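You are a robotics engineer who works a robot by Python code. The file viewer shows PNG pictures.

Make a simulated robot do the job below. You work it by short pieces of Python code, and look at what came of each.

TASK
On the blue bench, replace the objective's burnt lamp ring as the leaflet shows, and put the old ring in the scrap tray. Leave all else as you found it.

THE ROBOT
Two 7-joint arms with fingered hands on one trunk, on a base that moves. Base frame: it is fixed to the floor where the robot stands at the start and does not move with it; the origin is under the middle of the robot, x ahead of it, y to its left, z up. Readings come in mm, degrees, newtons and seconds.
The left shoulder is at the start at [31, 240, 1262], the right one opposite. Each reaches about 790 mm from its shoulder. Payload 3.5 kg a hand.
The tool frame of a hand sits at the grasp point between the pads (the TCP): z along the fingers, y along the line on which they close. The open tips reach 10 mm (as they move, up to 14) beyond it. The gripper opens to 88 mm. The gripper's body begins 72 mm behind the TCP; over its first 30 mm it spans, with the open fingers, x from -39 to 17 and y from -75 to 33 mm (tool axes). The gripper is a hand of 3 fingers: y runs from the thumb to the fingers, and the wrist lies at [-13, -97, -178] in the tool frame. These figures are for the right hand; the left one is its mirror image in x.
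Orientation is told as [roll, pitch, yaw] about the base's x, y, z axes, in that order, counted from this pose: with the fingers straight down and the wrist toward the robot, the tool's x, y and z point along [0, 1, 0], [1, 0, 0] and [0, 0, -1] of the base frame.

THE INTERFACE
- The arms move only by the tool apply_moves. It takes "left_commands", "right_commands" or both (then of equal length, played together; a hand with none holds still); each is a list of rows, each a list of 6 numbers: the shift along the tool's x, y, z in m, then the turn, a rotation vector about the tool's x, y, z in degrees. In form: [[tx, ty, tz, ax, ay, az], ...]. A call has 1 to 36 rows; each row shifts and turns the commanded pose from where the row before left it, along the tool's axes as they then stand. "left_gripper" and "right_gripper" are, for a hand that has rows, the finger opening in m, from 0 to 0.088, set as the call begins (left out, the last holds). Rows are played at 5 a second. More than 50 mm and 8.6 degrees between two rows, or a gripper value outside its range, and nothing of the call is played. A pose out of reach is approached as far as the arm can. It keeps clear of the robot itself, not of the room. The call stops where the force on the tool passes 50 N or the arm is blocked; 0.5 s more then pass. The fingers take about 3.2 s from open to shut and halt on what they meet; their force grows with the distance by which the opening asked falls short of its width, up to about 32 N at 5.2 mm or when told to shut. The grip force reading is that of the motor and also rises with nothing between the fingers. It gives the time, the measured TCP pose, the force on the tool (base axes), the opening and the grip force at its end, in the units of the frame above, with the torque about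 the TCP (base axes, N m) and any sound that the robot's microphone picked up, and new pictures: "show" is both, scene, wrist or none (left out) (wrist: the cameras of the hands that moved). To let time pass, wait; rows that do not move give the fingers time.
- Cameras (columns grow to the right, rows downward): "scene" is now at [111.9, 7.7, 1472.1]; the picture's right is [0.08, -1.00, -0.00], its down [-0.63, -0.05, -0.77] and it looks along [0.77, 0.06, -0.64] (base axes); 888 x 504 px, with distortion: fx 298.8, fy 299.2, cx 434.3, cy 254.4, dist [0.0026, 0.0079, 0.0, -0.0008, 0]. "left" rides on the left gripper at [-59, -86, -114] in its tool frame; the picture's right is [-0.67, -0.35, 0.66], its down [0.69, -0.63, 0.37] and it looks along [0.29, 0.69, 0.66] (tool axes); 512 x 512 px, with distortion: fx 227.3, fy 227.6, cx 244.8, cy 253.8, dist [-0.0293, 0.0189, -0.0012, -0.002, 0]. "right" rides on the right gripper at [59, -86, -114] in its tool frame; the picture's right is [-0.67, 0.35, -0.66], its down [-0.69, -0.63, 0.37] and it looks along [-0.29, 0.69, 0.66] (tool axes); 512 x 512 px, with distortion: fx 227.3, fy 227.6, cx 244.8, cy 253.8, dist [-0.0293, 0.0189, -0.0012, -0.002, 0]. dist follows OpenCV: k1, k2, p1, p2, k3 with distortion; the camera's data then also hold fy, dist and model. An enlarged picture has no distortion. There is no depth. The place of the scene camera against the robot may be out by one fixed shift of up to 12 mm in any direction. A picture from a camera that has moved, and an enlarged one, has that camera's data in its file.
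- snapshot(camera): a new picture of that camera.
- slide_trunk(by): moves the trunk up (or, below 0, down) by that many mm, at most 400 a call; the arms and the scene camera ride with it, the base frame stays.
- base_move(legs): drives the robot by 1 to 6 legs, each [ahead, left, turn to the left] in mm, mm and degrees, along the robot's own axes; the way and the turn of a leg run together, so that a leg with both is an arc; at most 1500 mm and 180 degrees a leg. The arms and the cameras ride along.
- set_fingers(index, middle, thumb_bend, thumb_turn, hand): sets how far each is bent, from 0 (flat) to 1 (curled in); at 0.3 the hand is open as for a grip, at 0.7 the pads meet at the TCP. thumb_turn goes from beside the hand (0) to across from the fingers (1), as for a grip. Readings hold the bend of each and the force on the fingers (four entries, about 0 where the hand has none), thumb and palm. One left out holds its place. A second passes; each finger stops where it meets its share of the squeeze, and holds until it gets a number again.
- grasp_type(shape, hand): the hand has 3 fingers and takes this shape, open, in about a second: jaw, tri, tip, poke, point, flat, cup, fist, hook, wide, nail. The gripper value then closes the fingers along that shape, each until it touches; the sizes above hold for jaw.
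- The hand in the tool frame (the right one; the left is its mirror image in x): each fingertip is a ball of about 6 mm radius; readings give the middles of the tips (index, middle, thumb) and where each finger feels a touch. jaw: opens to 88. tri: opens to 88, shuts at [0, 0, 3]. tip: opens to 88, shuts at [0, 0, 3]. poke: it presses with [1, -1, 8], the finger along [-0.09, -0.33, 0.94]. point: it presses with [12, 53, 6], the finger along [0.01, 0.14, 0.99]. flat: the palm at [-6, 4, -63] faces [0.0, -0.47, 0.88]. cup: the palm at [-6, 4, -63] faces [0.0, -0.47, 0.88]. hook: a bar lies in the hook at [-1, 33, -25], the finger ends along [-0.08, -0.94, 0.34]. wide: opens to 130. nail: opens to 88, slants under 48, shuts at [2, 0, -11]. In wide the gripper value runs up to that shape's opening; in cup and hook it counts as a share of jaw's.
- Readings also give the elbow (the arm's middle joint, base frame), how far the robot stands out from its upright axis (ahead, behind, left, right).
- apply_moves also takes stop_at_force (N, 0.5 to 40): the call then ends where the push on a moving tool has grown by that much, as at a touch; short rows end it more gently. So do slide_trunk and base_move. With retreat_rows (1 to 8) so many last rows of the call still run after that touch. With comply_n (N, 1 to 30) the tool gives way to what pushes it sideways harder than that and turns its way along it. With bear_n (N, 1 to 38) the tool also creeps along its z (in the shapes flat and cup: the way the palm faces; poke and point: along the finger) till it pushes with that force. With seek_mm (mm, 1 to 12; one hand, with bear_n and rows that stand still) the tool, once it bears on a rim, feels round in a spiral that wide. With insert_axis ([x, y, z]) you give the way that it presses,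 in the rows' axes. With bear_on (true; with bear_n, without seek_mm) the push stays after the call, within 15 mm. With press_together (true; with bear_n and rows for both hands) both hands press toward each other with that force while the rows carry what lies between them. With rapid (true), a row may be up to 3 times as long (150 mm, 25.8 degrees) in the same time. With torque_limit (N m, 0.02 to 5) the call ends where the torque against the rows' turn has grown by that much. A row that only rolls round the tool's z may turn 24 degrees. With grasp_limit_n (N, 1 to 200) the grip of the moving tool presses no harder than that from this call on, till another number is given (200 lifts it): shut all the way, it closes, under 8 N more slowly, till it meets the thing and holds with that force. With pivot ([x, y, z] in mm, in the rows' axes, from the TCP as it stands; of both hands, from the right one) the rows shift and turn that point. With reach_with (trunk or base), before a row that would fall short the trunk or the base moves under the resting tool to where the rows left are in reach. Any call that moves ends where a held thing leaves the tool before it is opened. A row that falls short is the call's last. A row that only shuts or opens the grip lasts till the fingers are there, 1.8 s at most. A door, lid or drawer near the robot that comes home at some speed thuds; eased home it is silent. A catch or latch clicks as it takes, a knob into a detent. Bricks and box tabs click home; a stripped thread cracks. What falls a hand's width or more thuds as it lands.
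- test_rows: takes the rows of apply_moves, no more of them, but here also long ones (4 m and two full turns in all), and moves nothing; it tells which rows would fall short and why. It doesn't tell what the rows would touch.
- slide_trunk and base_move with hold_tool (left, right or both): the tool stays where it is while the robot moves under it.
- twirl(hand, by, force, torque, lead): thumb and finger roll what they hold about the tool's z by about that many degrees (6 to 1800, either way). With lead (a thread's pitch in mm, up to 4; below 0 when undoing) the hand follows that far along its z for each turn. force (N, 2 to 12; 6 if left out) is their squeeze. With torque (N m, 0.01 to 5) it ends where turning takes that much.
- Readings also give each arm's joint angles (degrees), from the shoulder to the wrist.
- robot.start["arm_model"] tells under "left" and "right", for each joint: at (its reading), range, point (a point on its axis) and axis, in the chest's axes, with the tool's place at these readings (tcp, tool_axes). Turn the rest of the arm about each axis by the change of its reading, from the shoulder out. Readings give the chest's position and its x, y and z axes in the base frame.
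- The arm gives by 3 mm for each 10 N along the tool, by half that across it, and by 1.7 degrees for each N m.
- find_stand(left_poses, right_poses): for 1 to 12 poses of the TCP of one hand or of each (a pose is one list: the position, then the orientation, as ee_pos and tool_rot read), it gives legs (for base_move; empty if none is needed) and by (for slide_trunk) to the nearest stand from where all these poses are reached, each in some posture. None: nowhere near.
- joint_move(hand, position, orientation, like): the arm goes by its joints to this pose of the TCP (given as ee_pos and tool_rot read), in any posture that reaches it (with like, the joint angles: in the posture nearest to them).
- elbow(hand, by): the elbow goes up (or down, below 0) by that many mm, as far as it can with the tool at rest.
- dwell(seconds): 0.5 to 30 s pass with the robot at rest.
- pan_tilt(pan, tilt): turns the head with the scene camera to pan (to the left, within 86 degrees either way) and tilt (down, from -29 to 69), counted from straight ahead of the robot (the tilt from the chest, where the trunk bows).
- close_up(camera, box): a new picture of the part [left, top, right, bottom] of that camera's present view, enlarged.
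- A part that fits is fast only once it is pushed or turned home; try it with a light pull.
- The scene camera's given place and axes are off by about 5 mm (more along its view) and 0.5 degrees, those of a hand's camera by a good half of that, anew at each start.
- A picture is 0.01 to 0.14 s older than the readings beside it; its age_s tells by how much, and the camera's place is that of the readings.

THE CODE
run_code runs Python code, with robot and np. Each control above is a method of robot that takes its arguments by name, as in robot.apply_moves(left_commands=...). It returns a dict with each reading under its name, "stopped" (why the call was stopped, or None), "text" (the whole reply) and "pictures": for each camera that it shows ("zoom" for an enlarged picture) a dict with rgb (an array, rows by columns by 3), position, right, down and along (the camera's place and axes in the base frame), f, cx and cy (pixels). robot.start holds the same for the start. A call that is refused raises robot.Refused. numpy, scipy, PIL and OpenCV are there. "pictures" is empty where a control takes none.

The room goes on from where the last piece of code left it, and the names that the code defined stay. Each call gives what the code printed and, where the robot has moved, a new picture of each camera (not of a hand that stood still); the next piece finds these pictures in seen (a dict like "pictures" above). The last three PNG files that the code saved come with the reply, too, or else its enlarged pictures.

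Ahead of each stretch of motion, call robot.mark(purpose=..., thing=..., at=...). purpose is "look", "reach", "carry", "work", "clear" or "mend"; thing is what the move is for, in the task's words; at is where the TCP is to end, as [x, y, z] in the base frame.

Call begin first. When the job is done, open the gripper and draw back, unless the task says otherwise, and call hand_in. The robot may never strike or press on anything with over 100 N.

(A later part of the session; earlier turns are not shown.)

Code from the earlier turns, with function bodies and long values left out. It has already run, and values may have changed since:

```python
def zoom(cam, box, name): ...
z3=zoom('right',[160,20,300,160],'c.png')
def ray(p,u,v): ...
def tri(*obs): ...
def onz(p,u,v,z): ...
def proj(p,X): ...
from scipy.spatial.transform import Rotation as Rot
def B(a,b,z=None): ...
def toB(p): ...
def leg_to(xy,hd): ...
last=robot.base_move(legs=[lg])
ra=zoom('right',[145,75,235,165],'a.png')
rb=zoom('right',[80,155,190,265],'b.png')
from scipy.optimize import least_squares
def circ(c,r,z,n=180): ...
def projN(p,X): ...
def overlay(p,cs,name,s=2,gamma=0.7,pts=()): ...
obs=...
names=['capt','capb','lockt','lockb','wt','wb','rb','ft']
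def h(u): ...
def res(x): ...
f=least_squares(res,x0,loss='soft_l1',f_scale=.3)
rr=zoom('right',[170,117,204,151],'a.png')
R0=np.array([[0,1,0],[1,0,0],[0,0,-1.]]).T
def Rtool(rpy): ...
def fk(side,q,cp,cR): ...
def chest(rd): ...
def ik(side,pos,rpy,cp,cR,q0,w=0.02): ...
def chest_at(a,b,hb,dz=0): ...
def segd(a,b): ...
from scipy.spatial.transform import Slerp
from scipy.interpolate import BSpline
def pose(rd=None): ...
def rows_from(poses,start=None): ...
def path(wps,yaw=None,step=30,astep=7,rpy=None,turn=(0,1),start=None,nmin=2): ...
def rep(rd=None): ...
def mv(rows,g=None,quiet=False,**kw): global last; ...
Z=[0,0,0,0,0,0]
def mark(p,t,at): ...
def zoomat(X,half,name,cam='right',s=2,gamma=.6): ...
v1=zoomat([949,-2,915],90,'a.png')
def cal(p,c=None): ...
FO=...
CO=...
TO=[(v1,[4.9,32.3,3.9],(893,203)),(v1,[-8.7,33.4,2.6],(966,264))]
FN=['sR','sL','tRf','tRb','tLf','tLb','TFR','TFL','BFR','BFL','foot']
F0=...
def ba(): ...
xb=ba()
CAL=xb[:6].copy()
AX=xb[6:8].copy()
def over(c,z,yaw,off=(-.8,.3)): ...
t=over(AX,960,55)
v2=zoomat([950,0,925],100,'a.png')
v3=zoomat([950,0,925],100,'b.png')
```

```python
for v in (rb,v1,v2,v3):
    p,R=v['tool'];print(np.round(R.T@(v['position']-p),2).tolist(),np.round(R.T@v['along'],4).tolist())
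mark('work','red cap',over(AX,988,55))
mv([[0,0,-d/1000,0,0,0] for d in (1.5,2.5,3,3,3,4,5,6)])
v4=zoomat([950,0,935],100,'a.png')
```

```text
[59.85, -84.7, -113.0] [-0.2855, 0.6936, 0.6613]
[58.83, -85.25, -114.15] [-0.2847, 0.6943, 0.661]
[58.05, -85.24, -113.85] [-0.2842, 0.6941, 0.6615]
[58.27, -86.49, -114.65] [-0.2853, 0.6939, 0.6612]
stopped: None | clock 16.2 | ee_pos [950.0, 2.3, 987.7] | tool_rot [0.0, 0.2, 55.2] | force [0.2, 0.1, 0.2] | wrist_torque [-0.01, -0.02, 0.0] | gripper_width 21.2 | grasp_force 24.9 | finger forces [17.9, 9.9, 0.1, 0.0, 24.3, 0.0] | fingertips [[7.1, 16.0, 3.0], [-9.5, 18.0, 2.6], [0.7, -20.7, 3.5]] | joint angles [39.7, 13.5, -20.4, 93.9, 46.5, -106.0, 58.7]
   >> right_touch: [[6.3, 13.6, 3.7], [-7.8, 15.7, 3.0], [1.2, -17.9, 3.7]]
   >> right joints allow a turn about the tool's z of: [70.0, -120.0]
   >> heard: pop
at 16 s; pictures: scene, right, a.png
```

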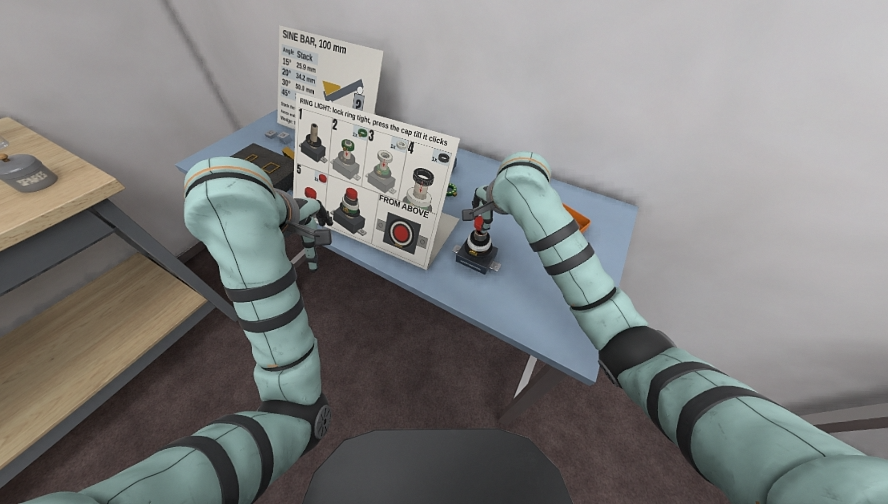

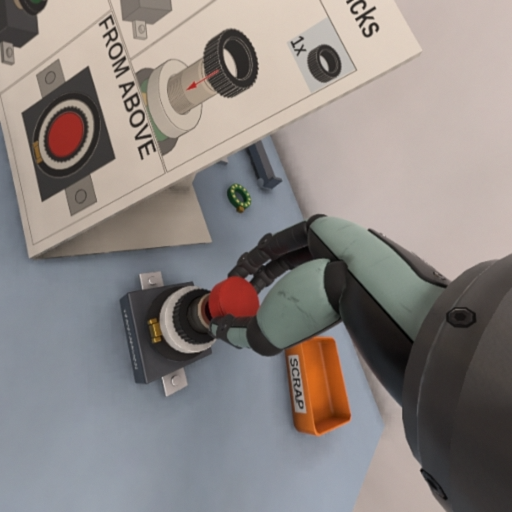

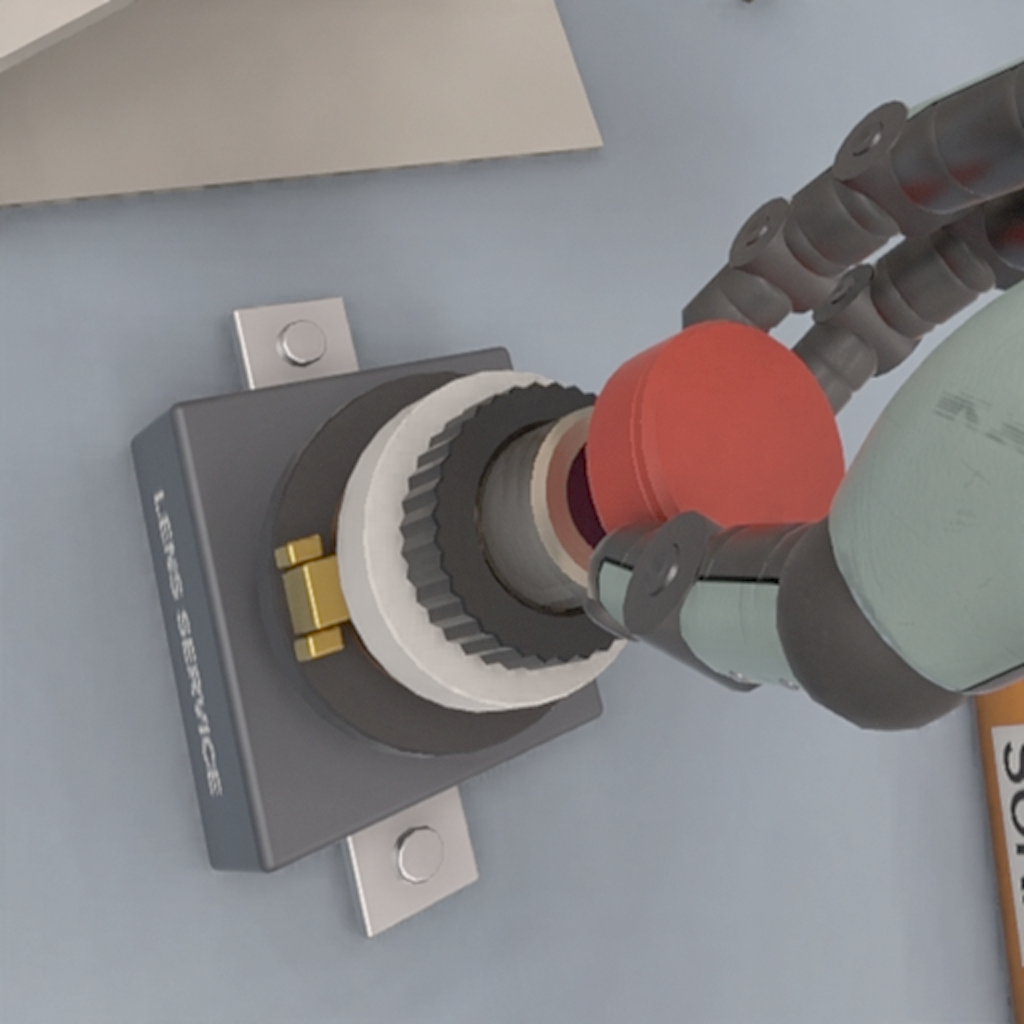

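```python
vs=[z3,rb,v1,v2,v3,v4]
def camR(v): 
    U,_,Vt=np.linalg.svd(np.c_[v['right'],v['down'],v['along']]);return U@Vt
MR=Rot.from_matrix([v['tool'][1].T@camR(v) for v in vs]).mean().as_matrix()
MP=np.mean([v['tool'][1].T@(v['position']-v['tool'][0]) for v in vs],axis=0);print(MP.round(2).tolist())
MP=np.array([58.9,-85.7,-114.0])
def cpose(v): R=camR(v)@MR.T;return v['position']-R@MP,R
def rpy(R): return Rot.from_matrix(R@R0.T).as_euler('xyz',degrees=True)
for v in vs:
    p,R=cpose(v);print(p.round(2).tolist(),rpy(R).round(2).tolist(),v['tool'][0])
```

```text
[58.74, -85.86, -114.16]
[437.41, -225.12, 1053.42] [-0.02, -0.0, 0.01] [ 439.1 -225.9 1052.9]
[963.51, -161.49, 1053.19] [-0.13, 0.1, 47.18] [ 963.5 -162.7 1054.2]
[948.56, -2.47, 1002.9] [0.14, -0.1, 54.87] [ 948.3   -2.8 1002.8]
[950.84, 1.61, 959.75] [0.02, 0.15, 55.24] [950.    1.7 960. ]
[952.18, 0.12, 959.96] [0.12, 0.08, 55.06] [952.2   1.2 959.4]
[950.93, 1.55, 988.73] [-0.04, 0.08, 55.24] [950.    2.3 987.7]
at 16 s; pictures: none, as the robot has not moved
```

```python
CMD=[np.array([950.8,1.6,988.2]),Rtool([0,0.1,55.2])]
def meas():
    return cpose(robot.snapshot(camera='right')['pictures']['right'])
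def pose(rd=None):
    if rd is None: return CMD[0].copy(),CMD[1].copy()
    return np.array(rd['right_ee_pos'],float),Rtool(rd['right_tool_rot'])
def mv(rows,g=None,quiet=False,**kw):
    global last
    if g is not None: kw['right_gripper']=g/1000
    last=robot.apply_moves(right_commands=rows,**kw)
    p,R=pose()
    for r_ in rows:
        dR=Rot.from_rotvec(r_[3:],degrees=True).as_matrix();pv=np.array(kw.get('pivot',[0,0,0]),float)
        p=p+R@(np.array(r_[:3])*1000+pv-dR@pv);R=R@dR
    pm,Rm=meas();dp=pm-p;dr=Rot.from_matrix(Rm@R.T).as_rotvec(degrees=True)
    a=1 if (last['stopped'] or any(k in kw for k in('bear_n','comply_n'))) else (0.35 if np.linalg.norm(last['right_force'])<2.5 else 0)
    CMD[0]=p+a*dp;CMD[1]=Rot.from_rotvec(a*dr,degrees=True).as_matrix()@R
    if not quiet:rep();print('   meas',pm,rpy(Rm),'dev',dp,dr,'cmd',CMD[0])
    return last
_zoomat=zoomat
def zoomat(X,half,name,cam='right',s=2,gamma=.6):
    z=_zoomat(X,half,name,cam,s,gamma)
    if cam=='right': z['tool']=cpose(z)
    z['cmd']=pose()
    return z
for v in vs:v['tool']=cpose(v)
def down(ds): return [[0,0,d/1000,0,0,0] for d in ds]
PC=B(40,-190);PL=B(-45,-140);PW=B(50,-100);print(PC,PL,PW)
mark('carry','red cap',[*PC,870])
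mv(path([[975,-45,996],[*PC,950],[*PC,878]],yaw=55,step=38))
mv(down([1.5]*12),stop_at_force=2.5)
v5=zoomat([*PC,865],80,'a.png')
s2=zoomat([951,0,935],26,'b.png',cam='scene',s=1)
```

```text
[1046.8 -171.6] [ 951.3 -147. ] [1031.6  -82.3]
stopped: None | clock 19.0 | ee_pos [1046.0, -173.4, 880.1] | tool_rot [-0.2, 0.2, 54.8] | force [-0.2, -0.2, -0.3] | wrist_torque [0.01, 0.0, 0.02] | gripper_width 22.3 | grasp_force 17.7 | finger forces [12.7, 7.6, 0.2, 0.0, 18.3, 0.0] | fingertips [[5.4, 16.3, 2.3], [-9.0, 16.6, 2.9], [1.8, -22.3, 3.2]] | joint angles [14.2, 29.8, -8.6, 99.7, 49.4, -81.5, 32.8]
   >> right_touch: [[5.1, 13.9, 3.0], [-8.6, 13.7, 3.1], [1.7, -18.8, 2.8]]
   >> right joints allow a turn about the tool's z of: [150.0, -260.0]
   meas [1045.5 -172.4  879.1] [-0.2  0.3 54.7] dev [-1.3 -0.8  1.1] [-0.4 -0.  -0.3] cmd [1046.4 -171.9  878.4]
stopped: stopped in row 9 (right hand): the force on the tool changed by as much as was asked; the commanded pose now lies on the row's line, as far along as the tool got | clock 21.2 | ee_pos [1045.5, -172.3, 870.5] | tool_rot [-0.2, 0.1, 54.8] | force [0.5, -0.2, 0.7] | wrist_torque [-0.01, 0.0, 0.01] | gripper_width 21.4 | grasp_force 22.1 | finger forces [13.6, 8.7, 0.0, 0.0, 21.4, 0.0] | fingertips [[6.1, 15.4, 3.9], [-7.7, 17.9, 2.7], [-0.8, -21.9, 2.1]] | joint angles [13.8, 29.4, -9.1, 98.4, 48.2, -79.4, 31.9]
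   >> right_touch: [[5.5, 13.6, 3.8], [-8.2, 15.9, 3.1], [-0.6, -17.6, 2.3]]
   >> right joints allow a turn about the tool's z of: [150.0, -250.0]
   >> stopped in row 9 (right hand): the force on the tool changed by as much as was asked; the commanded pose now lies on the row's line, as far along as the tool got
   meas [1046.2 -172.3  868.3] [-0.3  0.3 54.8] dev [-0.2 -0.4  8. ] [-0.3 -0.1 -0.1] cmd [1046.2 -172.3  868.3]
at 21 s; pictures: scene, right, a.png, b.png
```

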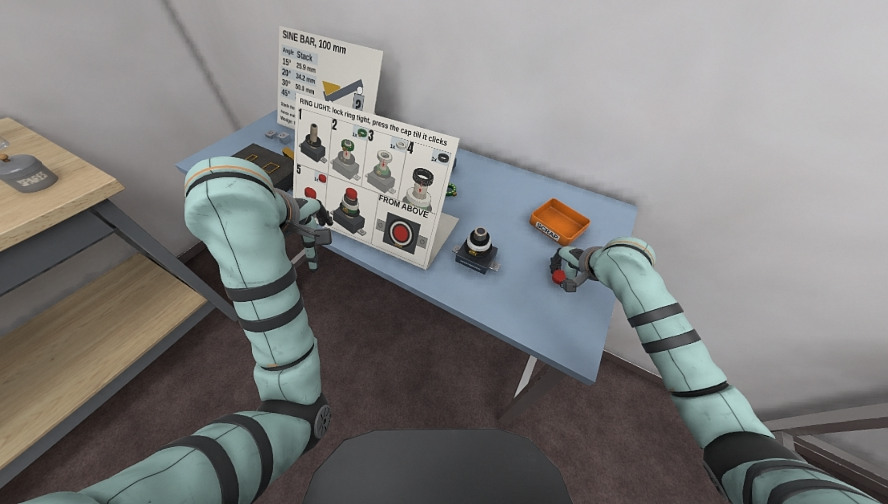

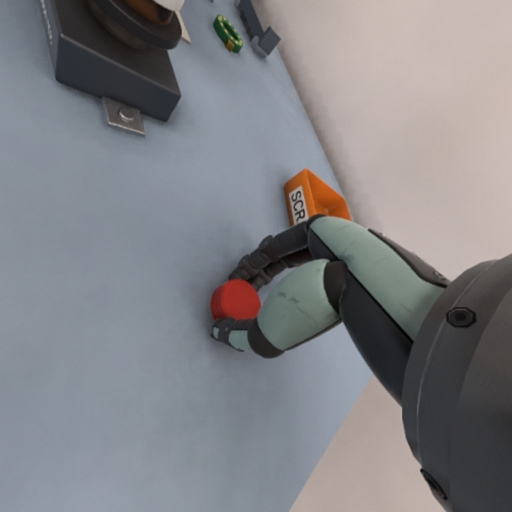

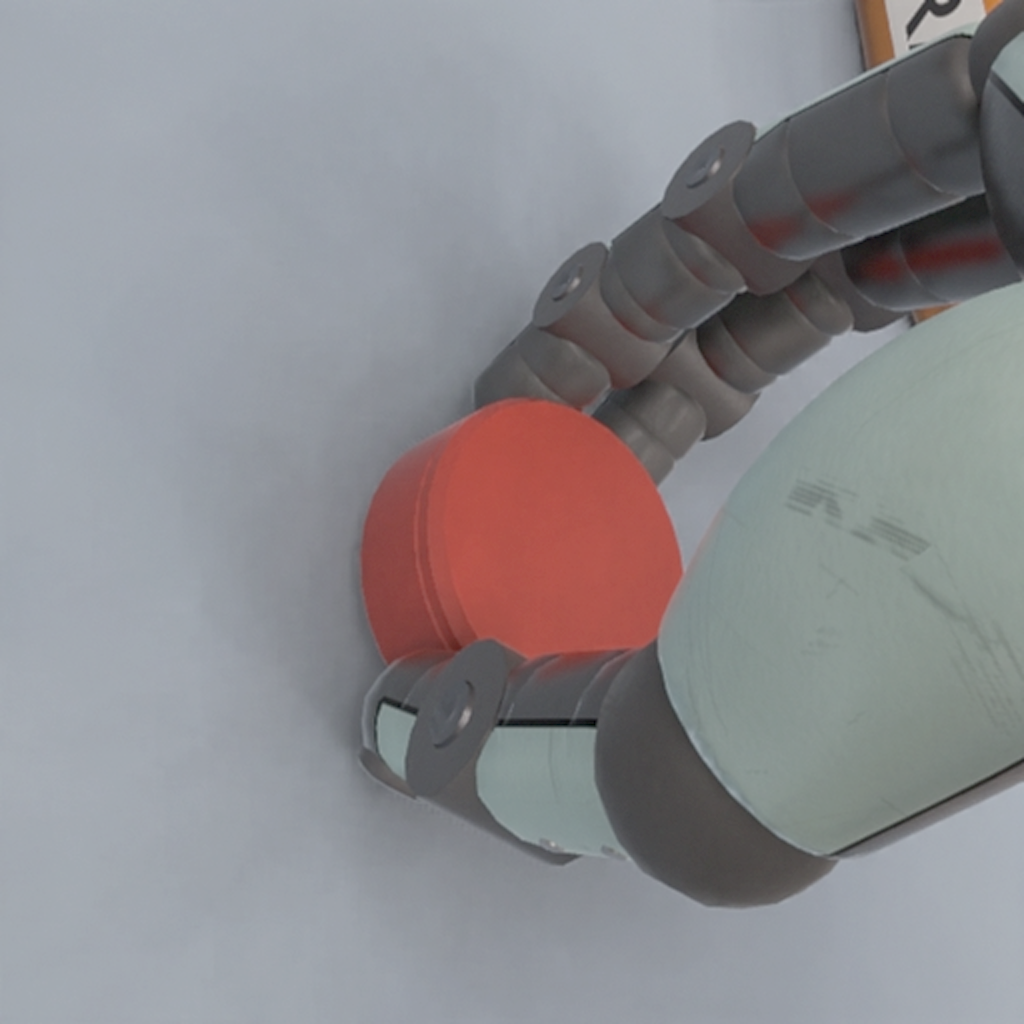

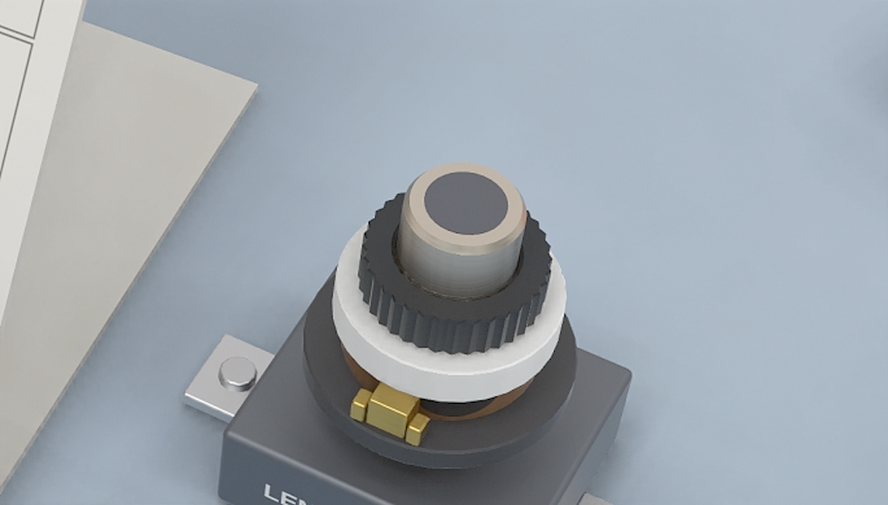

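```python
CAP_POSE=pose()
mark('clear','red cap',[*PC,930])
mv([Z],g=42,quiet=True)
t=over(AX+[0,.4],942,5,off=(0,-.5))
mark('reach','lock ring',t)
mv(path([[*PC,950],[985,-60,1005],[t[0],t[1],1005],[t[0],t[1],972]],yaw=5,step=40,turn=(.1,.92)),g=62)
v6=zoomat([950,0,920],100,'a.png')
s3=zoomat([*PC,865],26,'b.png',cam='scene',s=1)
print(robot.test_rows(right_commands=[[0,0,.030,0,0,0]]+[[0,0,0,0,0,-20]]*7)['text'])
```

```text
stopped: None | clock 25.8 | ee_pos [950.8, -0.5, 974.9] | tool_rot [0.1, 0.0, 5.2] | force [0.9, -0.7, 0.1] | wrist_torque [0.0, 0.02, 0.0] | gripper_width 61.4 | grasp_force 0.1 | finger forces [0.0, 0.0, 0.1, 0.0, 0.1, 0.0] | fingertips [[4.8, 36.8, 2.8], [-9.3, 36.8, 3.3], [0.4, -38.0, 2.2]] | joint angles [43.3, -1.4, -18.0, 81.8, 26.5, -130.9, 110.5]
   >> right joints allow a turn about the tool's z of: [30.0, -160.0]
   meas [949.2  -1.  974.6] [0.2 0.1 5.2] dev [-2.1 -1.7  2.6] [0.2 0.2 0.2] cmd [950.5   0.1 972.9]
every row is in reach
right fingertips at the last pose, as now bent (base frame): [[918.0, 17.0, 941.0], [926.0, 29.0, 940.0], [982.0, -21.0, 942.0]]
at 26 s; pictures: scene, right, a.png, b.png
```

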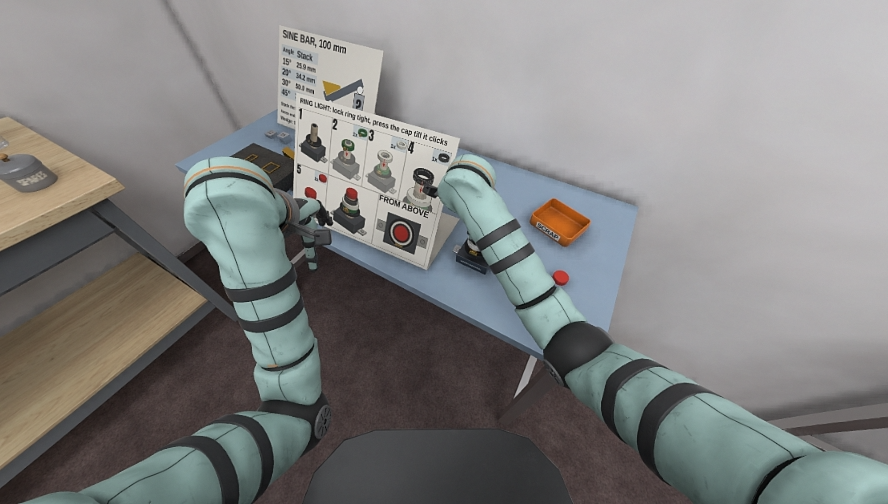

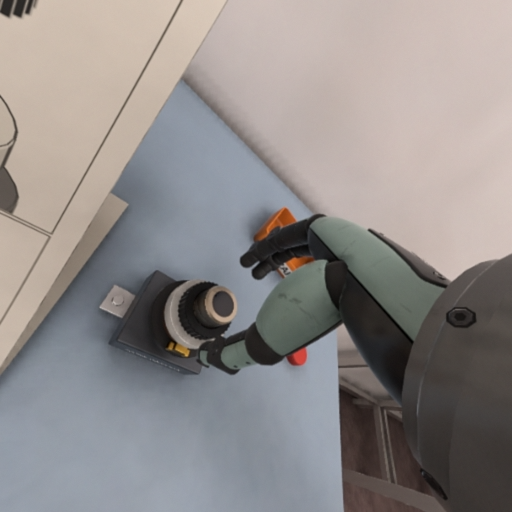

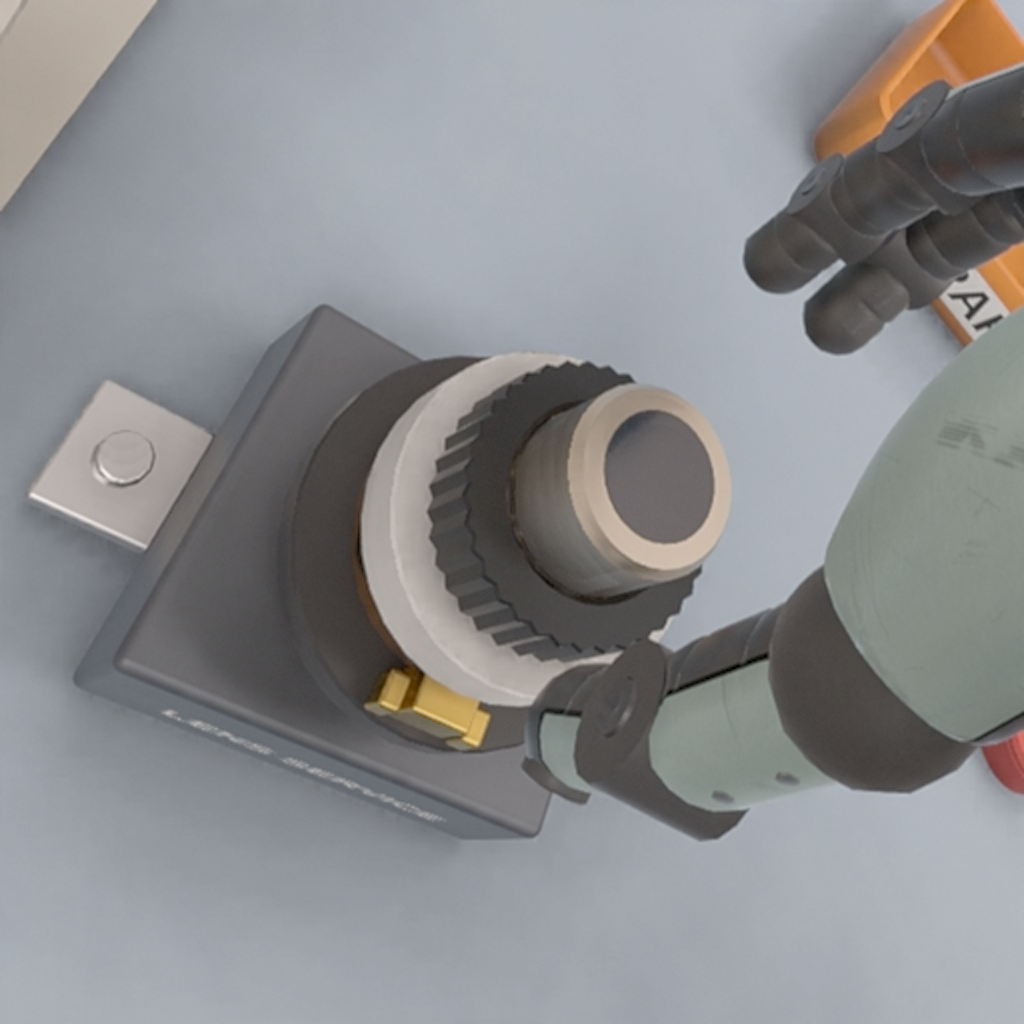

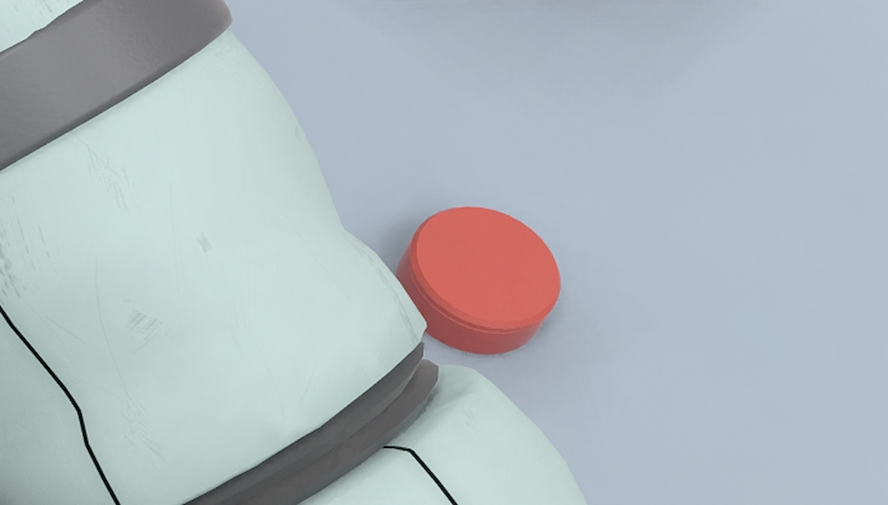

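```python
def fd(*a): return {n:u for n,u in zip(FN,a) if u is not None}
FO=FO[:2]+[(v2,fd((417,870),(286,314),(366,960),(479,894),(210,281),(325,270),(263,888),(152,374),(194,884),(103,419),(590,121))),
(v3,fd((426,881),(293,325),(374,971),(487,904),(218,291),(332,280),(271,899),(160,384),(202,895),(109,430),(598,129))),
(v4,fd((420,854),(303,342),(370,936),(479,878),(235,310),(342,297),(271,870),(174,404),(212,867),(131,444),(603,147))),
(v6,fd(None,(125,457),None,None,(29,495),(107,381),(537,836),(115,665),(463,838),(74,683),None))]
CO=CO[:2]+[(v2,dict(capb=[(512,470),(523,528),(560,585),(620,613),(525,412)],capt=[(650,336),(710,358),(755,415),(772,485),(556,450),(580,530),(630,584)],wt=[(379,510),(395,595),(440,665),(400,420),(450,356),(510,335)],wb=[(342,530),(360,610),(410,674),(360,440)],ft=[(260,540),(300,665),(380,742),(450,759),(300,420),(380,351)])),
(v6,dict(wt=[(388,510),(405,600),(460,675),(415,420),(470,368),(530,352)],wb=[(361,540),(380,615),(420,670),(375,460)],ft=[(294,540),(330,660),(330,432),(400,370),(460,356),(470,752)],
 lens=[(654,410),(690,428),(714,480),(700,524),(668,543),(625,522),(605,470),(620,428)],bar=[(568,470),(585,535),(625,574),(580,415)],bart=[(585,465),(605,530),(660,570),(605,407),(645,387)]))]
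names=['capt','capb','lockt','lockb','wt','wb','rb','ft','lens','bar','bart']
C0=dict(capt=(962.5,17.4),capb=(951,17.4),lockt=(942,22),lockb=(932,22),wt=(932,27),wb=(922,27),rb=(911,24),ft=(911,32.6),lens=(961,8.5),bar=(959,13),bart=(961,11.5))
def pert(q,d):
    q=dict(q);p=q['tool'][0];M=Rot.from_rotvec(d[3:],degrees=True).as_matrix()
    q['position']=p+d[:3]+M@(q['position']-p)
    for k in('right','down','along'):q[k]=M@q[k]
    q['tool']=(p+d[:3],M@q['tool'][1]);return q
GO=[(v3,[.8,-.8,3])]
def ba():
    nV=len(FO);nC=2*len(names);nF=3*len(FN)
    def un(x): return x[:6],x[6:8],dict(zip(names,x[8:8+nC].reshape(-1,2))),dict(zip(FN,x[8+nC:8+nC+nF].reshape(-1,3))),x[8+nC+nF:].reshape(-1,6)
    def res(x):
        c,ax,C,F,D=un(x)
        out=list(c[:3]/2.5)+list(c[3:]/.3)+list((D/[.6,.6,.6,.1,.1,.1]).ravel())
        Q={id(p):pert(cal(p,c),d) for (p,_),d in zip(FO,D)}
        for p,d in FO:
            for n,u in d.items(): out+=list((proj(Q[id(p)],F[n])-h(u))/.7)
        for p,d in CO:
            for n,pts in d.items():
                for u in pts:
                    X=onz(Q[id(p)],*h(u),C[n][0]);out.append((np.hypot(*(X[:2]-ax))-C[n][1])/.25)
        out+=[(C[a][0]-C[b][0])*10 for a,b in[('rb','ft'),('lockb','wt'),('lens','bart')]]+[(C[a][1]-C[b][1])*10 for a,b in[('capt','capb'),('lockt','lockb'),('wt','wb')]]
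        for p,t,u in TO: q=Q[id(p)];out+=list((proj(q,q['tool'][0]+q['tool'][1]@t)-h(u))/3)
        for p,t in GO: q=Q[id(p)];out+=list(((q['tool'][0]+q['tool'][1]@t)[:2]-ax)/.7)
        out+=list(((F['sR']+F['sL'])[:2]/2-ax)/.2)+[(F['sR'][2]-F['sL'][2])/.1]+[(F[a][2]-F[b][2])/.15 for a,b in[('tRf','tRb'),('tRf','tLf'),('tLf','tLb'),('TFR','TFL'),('BFR','BFL')]]
        out+=list((F['TFR']-F['BFR'])[:2]/.5)+list((F['TFL']-F['BFL'])[:2]/.5)
        return out
    s=least_squares(res,np.r_[CAL,AX,np.ravel([C0[n] for n in names]),np.ravel([F0[n] for n in FN]),np.zeros(6*nV)],loss='soft_l1')
    sd=np.sqrt(np.diag(np.linalg.inv(s.jac.T@s.jac)));c,ax,C,F,D=un(s.x)
    print('cal',c.round(2).tolist(),sd[:6].round(2).tolist(),'axis',ax,sd[6:9],'rms',np.std(s.fun).round(2))
    print(C);print(F);print(D);d=F['sL']-F['sR'];print('dir',np.degrees(np.arctan2(d[1],d[0]))-90)
    return c,ax,C,F,D
CAL,AX,CM,FM,D=ba()
print(pert(v6,D[-1])['tool'][0])
```

```text
cal [2.02, 2.72, -2.34, 0.33, 0.12, 0.06] [0.73, 0.9, 1.1, 0.14, 0.11, 0.21] axis [950.6   0.3] [0.6 0.5 1.1] rms 1.25
{'capt': array([963.4,  17.3]), 'capb': array([952.1,  17.3]), 'lockt': array([943.7,  21.7]), 'lockb': array([933.6,  21.1]), 'wt': array([933.4,  26.7]), 'wb': array([923.3,  26.7]), 'rb': array([912.1,  23.6]), 'ft': array([912.1,  32.4]), 'lens': array([962.2,   9.2]), 'bar': array([961.1,  14.5]), 'bart': array([962.2,  12.7])}
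{'sR': array([965. , -48.9, 868.6]), 'sL': array([936.1,  49.7, 868.6]), 'tRf': array([957. , -61.2, 865.6]), 'tRb': array([978.8, -54.7, 865.6]), 'tLf': array([922.5,  55.3, 865.6]), 'tLb': array([944.7,  61.8, 865.6]), 'TFR': array([929.1, -46.3, 889.6]), 'TFL': array([907.2,  28. , 889.5]), 'BFR': array([928.8, -46.2, 863.1]), 'BFL': array([907.1,  27.5, 863.1]), 'foot': array([1015.6,  118.3,  865.1])}
[[ 0.1  0.6  0.2  0.   0.1 -0. ]
 [-0.1 -0.3  0.  -0.  -0.1 -0. ]
 [ 0.4 -0.9  0.  -0.1  0.  -0. ]
 [-0.4  0.3 -0.2 -0.  -0.   0. ]
 [-1.2  0.  -1.3  0.   0.  -0. ]
 [ 1.3  0.   0.8  0.  -0.   0.1]]
dir 16.343258410890797
[950.5  -1.  975.4]
at 26 s; pictures: none, as the robot has not moved
```

```python
CMD[0]=np.array([950.4,-.6,974.9])
t=over(AX,942.7,5,off=(0,-.6));mark('reach','lock ring',t)
mv(path([t+[0,0,15],t],yaw=5,step=12),g=53)
mv([Z],g=0,grasp_limit_n=25)
v7=zoomat([950,0,925],100,'a.png')
def center(P):
    P=np.array([p for p in P if p is not None and len(p)==3],float)[:,:2]
    s=np.linalg.lstsq(np.c_[2*P,np.ones(len(P))],(P**2).sum(1),rcond=None)[0];return s[:2],np.sqrt(s[2]+s[:2]@s[:2]).round(1)
print(center(last['right_touch']),center(last['right_fingertips']))
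```

```text
stopped: None | clock 26.9 | ee_pos [951.7, 1.4, 941.4] | tool_rot [0.1, 0.0, 5.2] | force [0.0, 0.2, -0.1] | wrist_torque [0.03, -0.03, -0.01] | gripper_width 52.8 | grasp_force 0.1 | finger forces [0.1, 0.0, 0.0, 0.0, 0.1, 0.0] | fingertips [[4.9, 32.2, 3.5], [-9.0, 33.0, 3.5], [1.0, -33.5, 1.5]] | joint angles [42.1, 1.2, -22.4, 78.4, 26.2, -124.6, 111.8]
   >> right joints allow a turn about the tool's z of: [60.0, -160.0]
   meas [951.8   0.6 942.8] [0.2 0.1 5.3] dev [0.6 0.2 0.1] [0.1 0.2 0.3] cmd [951.4   0.4 942.7]
stopped: None | clock 28.4 | ee_pos [951.3, 1.9, 941.3] | tool_rot [0.2, 0.0, 5.5] | force [-0.7, 1.3, -0.6] | wrist_torque [-0.01, -0.05, 0.02] | gripper_width 33.9 | grasp_force 24.5 | finger forces [15.7, 7.8, 0.0, 0.1, 23.2, 0.0] | fingertips [[4.6, 24.0, 2.9], [-9.4, 23.5, 2.6], [0.0, -24.3, 2.4]] | joint angles [42.1, 1.2, -22.4, 78.4, 26.2, -124.5, 111.8]
   >> right_mean force: [0.08, 0.28, -0.11]
   >> right_touch: [[4.0, 21.0, 3.1], [-8.1, 20.2, 2.9], [-0.5, -21.9, 1.9]]
   >> right joints allow a turn about the tool's z of: [60.0, -160.0]
   meas [951.3   1.1 942.7] [0.2 0.2 5.3] dev [-0.   0.7 -0. ] [0.1 0.1 0.2] cmd [951.4   0.7 942.7]
(array([-0.7, -0.2]), np.float64(21.7)) (array([-1.6,  0.2]), np.float64(24.6))
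at 28 s; pictures: scene, right, a.png
```

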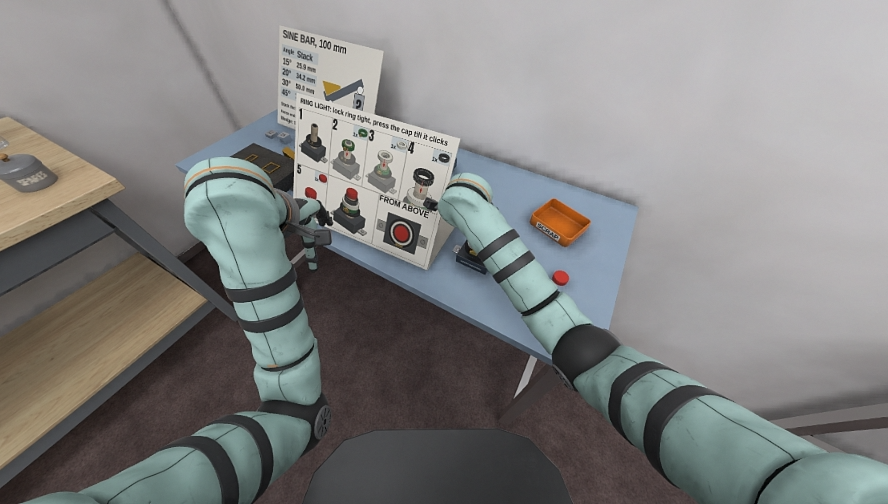

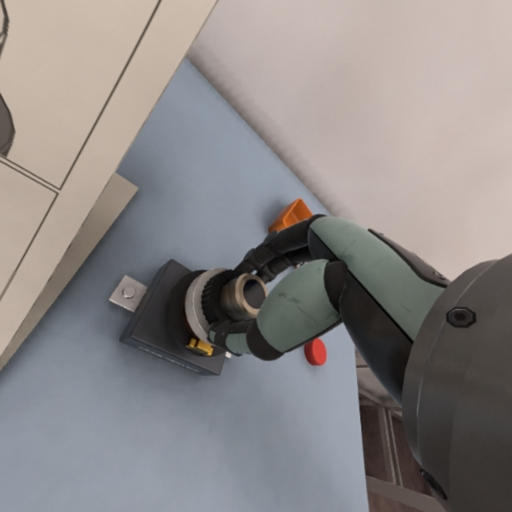

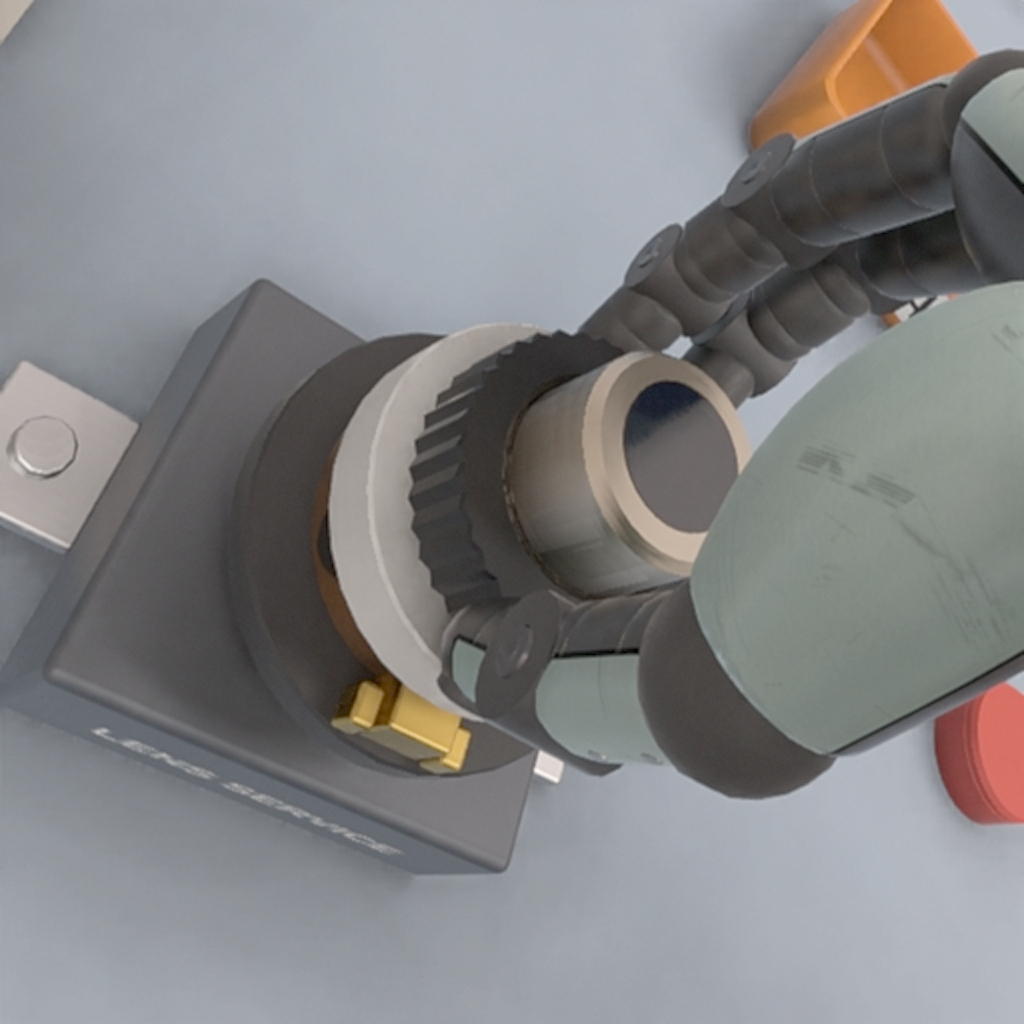

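```python
PV=[-.5,-.4,0]
def spin(deg,dz,prof=(4,9,14,17,18,18,18,17,15,10)):
    w=np.array(prof,float);w/=w.sum();return [[0,0,float(dz*a/1000),0,0,float(deg*a)] for a in w]
mark('work','lock ring',CMD[0]+[0,0,1])
mv(spin(-140,-1.2),pivot=PV,torque_limit=0.9)
v8=zoomat([950,0,925],100,'a.png');print(last['right_elbow'])
print(center(last['right_touch']))
```

```text
stopped: None | clock 30.8 | ee_pos [951.6, -0.3, 943.1] | tool_rot [-0.4, -0.5, 145.0] | force [-0.7, -1.0, -0.5] | wrist_torque [-0.02, -0.04, -0.05] | gripper_width 32.0 | grasp_force 24.8 | finger forces [15.8, 8.9, 0.0, 0.0, 23.5, 0.0] | fingertips [[4.6, 24.0, 2.9], [-9.4, 23.5, 2.6], [0.0, -24.3, 2.4]] | joint angles [57.8, 24.3, -34.9, 52.1, 114.1, -97.8, -45.8]
   >> right_touch: [[4.0, 20.5, 3.4], [-7.5, 19.8, 3.0], [-0.2, -21.0, 1.4]]
   >> right joints allow a turn about the tool's z of: [200.0, -20.0]
   meas [951.6  -0.3 942.7] [ -0.2  -0.5 144.9] dev [ 1.2 -0.2 -1.2] [ 0.4  0.2 -0.3] cmd [950.8  -0.1 943.5]
[925.0, -314.4, 1131.5]
(array([-0.5, -0. ]), np.float64(21.0))
at 31 s; pictures: scene, right, a.png
```

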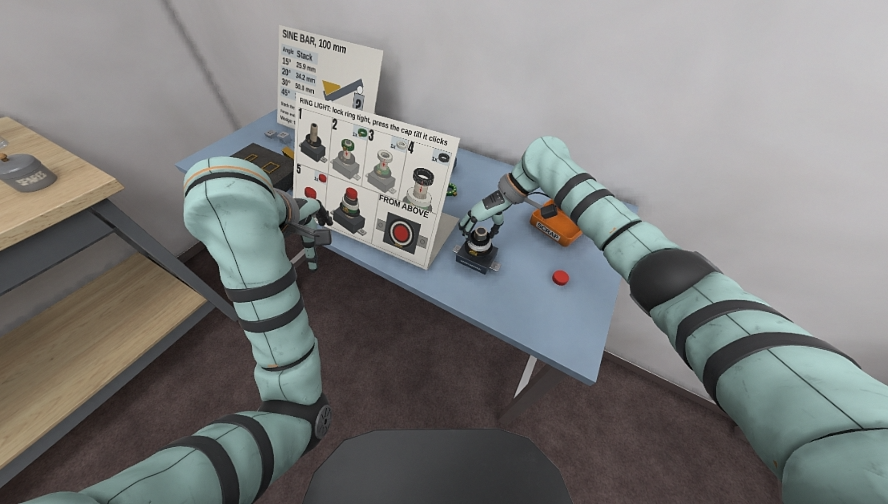

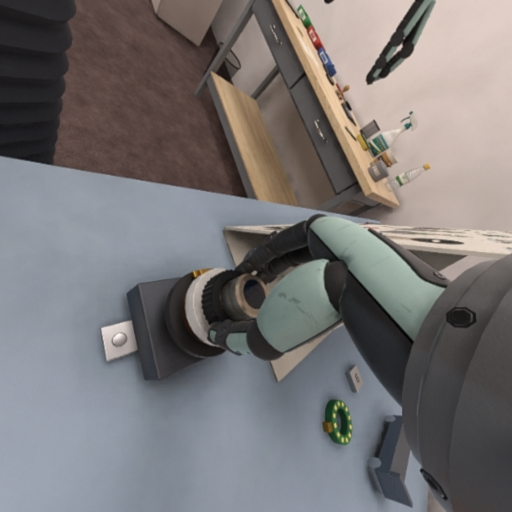

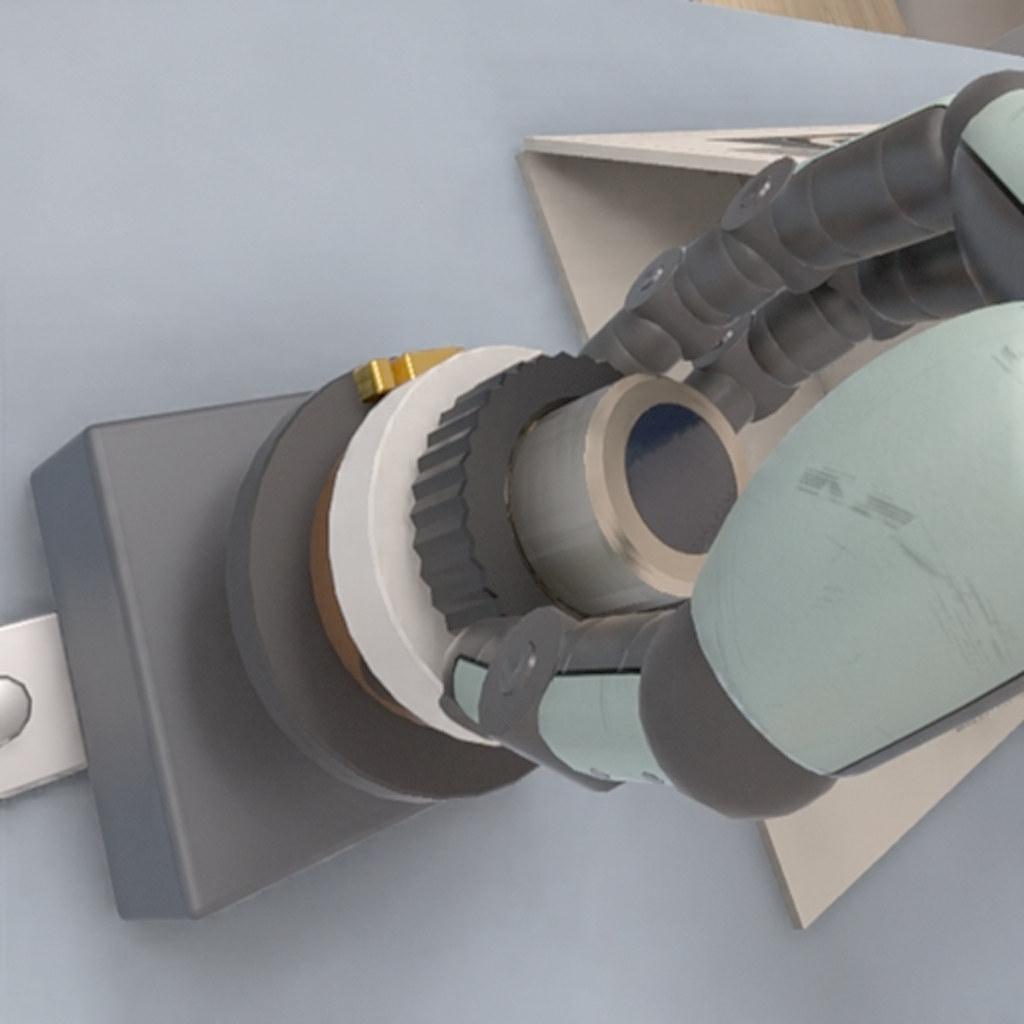

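```python
n1=zoomat([1076,218,868],40,'a.png')
def stroke_off(zgrip,pull=2.6):
    mark('work','lock ring',[*CMD[0][:2],zgrip+pull])
    mv([Z],g=52,quiet=True)
    mv(spin(rpy(CMD[1])[2]-5,CMD[0][2]-zgrip,prof=(10,20,23,23,23,21,14,6)),pivot=PV,quiet=True)
    mv([Z],g=0,grasp_limit_n=15,quiet=True);print('grip',last['right_force'],last['right_gripper_width'],last.get('right_touch'))
    rows=spin(-140,-.6,prof=(8,16,20,21,21,21,18,11,4))
    for i in(-1,-2):rows[i][2]-=(pull-.6)/2000
    mv(rows+[Z,Z],pivot=PV,torque_limit=0.9)
stroke_off(943)
v9=zoomat([950,0,925],100,'b.png')
```

```text
grip [0.0, -0.9, 0.4] 34.9 [[5.3, 19.3, 4.0], [-8.2, 19.6, 2.7], [0.4, -22.0, 2.9]]
stopped: None | clock 37.8 | ee_pos [950.7, -0.8, 945.0] | tool_rot [-0.4, -0.4, 144.9] | force [-1.5, 0.5, -5.7] | wrist_torque [-0.03, -0.02, -0.01] | gripper_width 34.2 | grasp_force 15.1 | finger forces [9.9, 4.9, 0.0, 0.0, 13.6, 0.1] | fingertips [[6.2, 23.5, 3.8], [-10.2, 23.8, 3.2], [1.1, -24.8, 2.9]] | joint angles [59.2, 26.4, -40.3, 52.8, 117.5, -94.4, -46.5]
   >> right_mean force: [-1.84, -0.27, -4.72]
   >> right_touch: [[4.9, 20.5, 3.9], [-9.0, 20.2, 2.9], [0.1, -21.8, 2.3]]
   >> right joints allow a turn about the tool's z of: [190.0, -20.0]
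   meas [951.3   0.  943.3] [ -0.3  -0.4 144.9] dev [ 0.3 -0.1 -2.5] [ 0.2 -0.1 -0.1] cmd [951.    0.1 945.8]
at 38 s; pictures: scene, a.png, b.png
```

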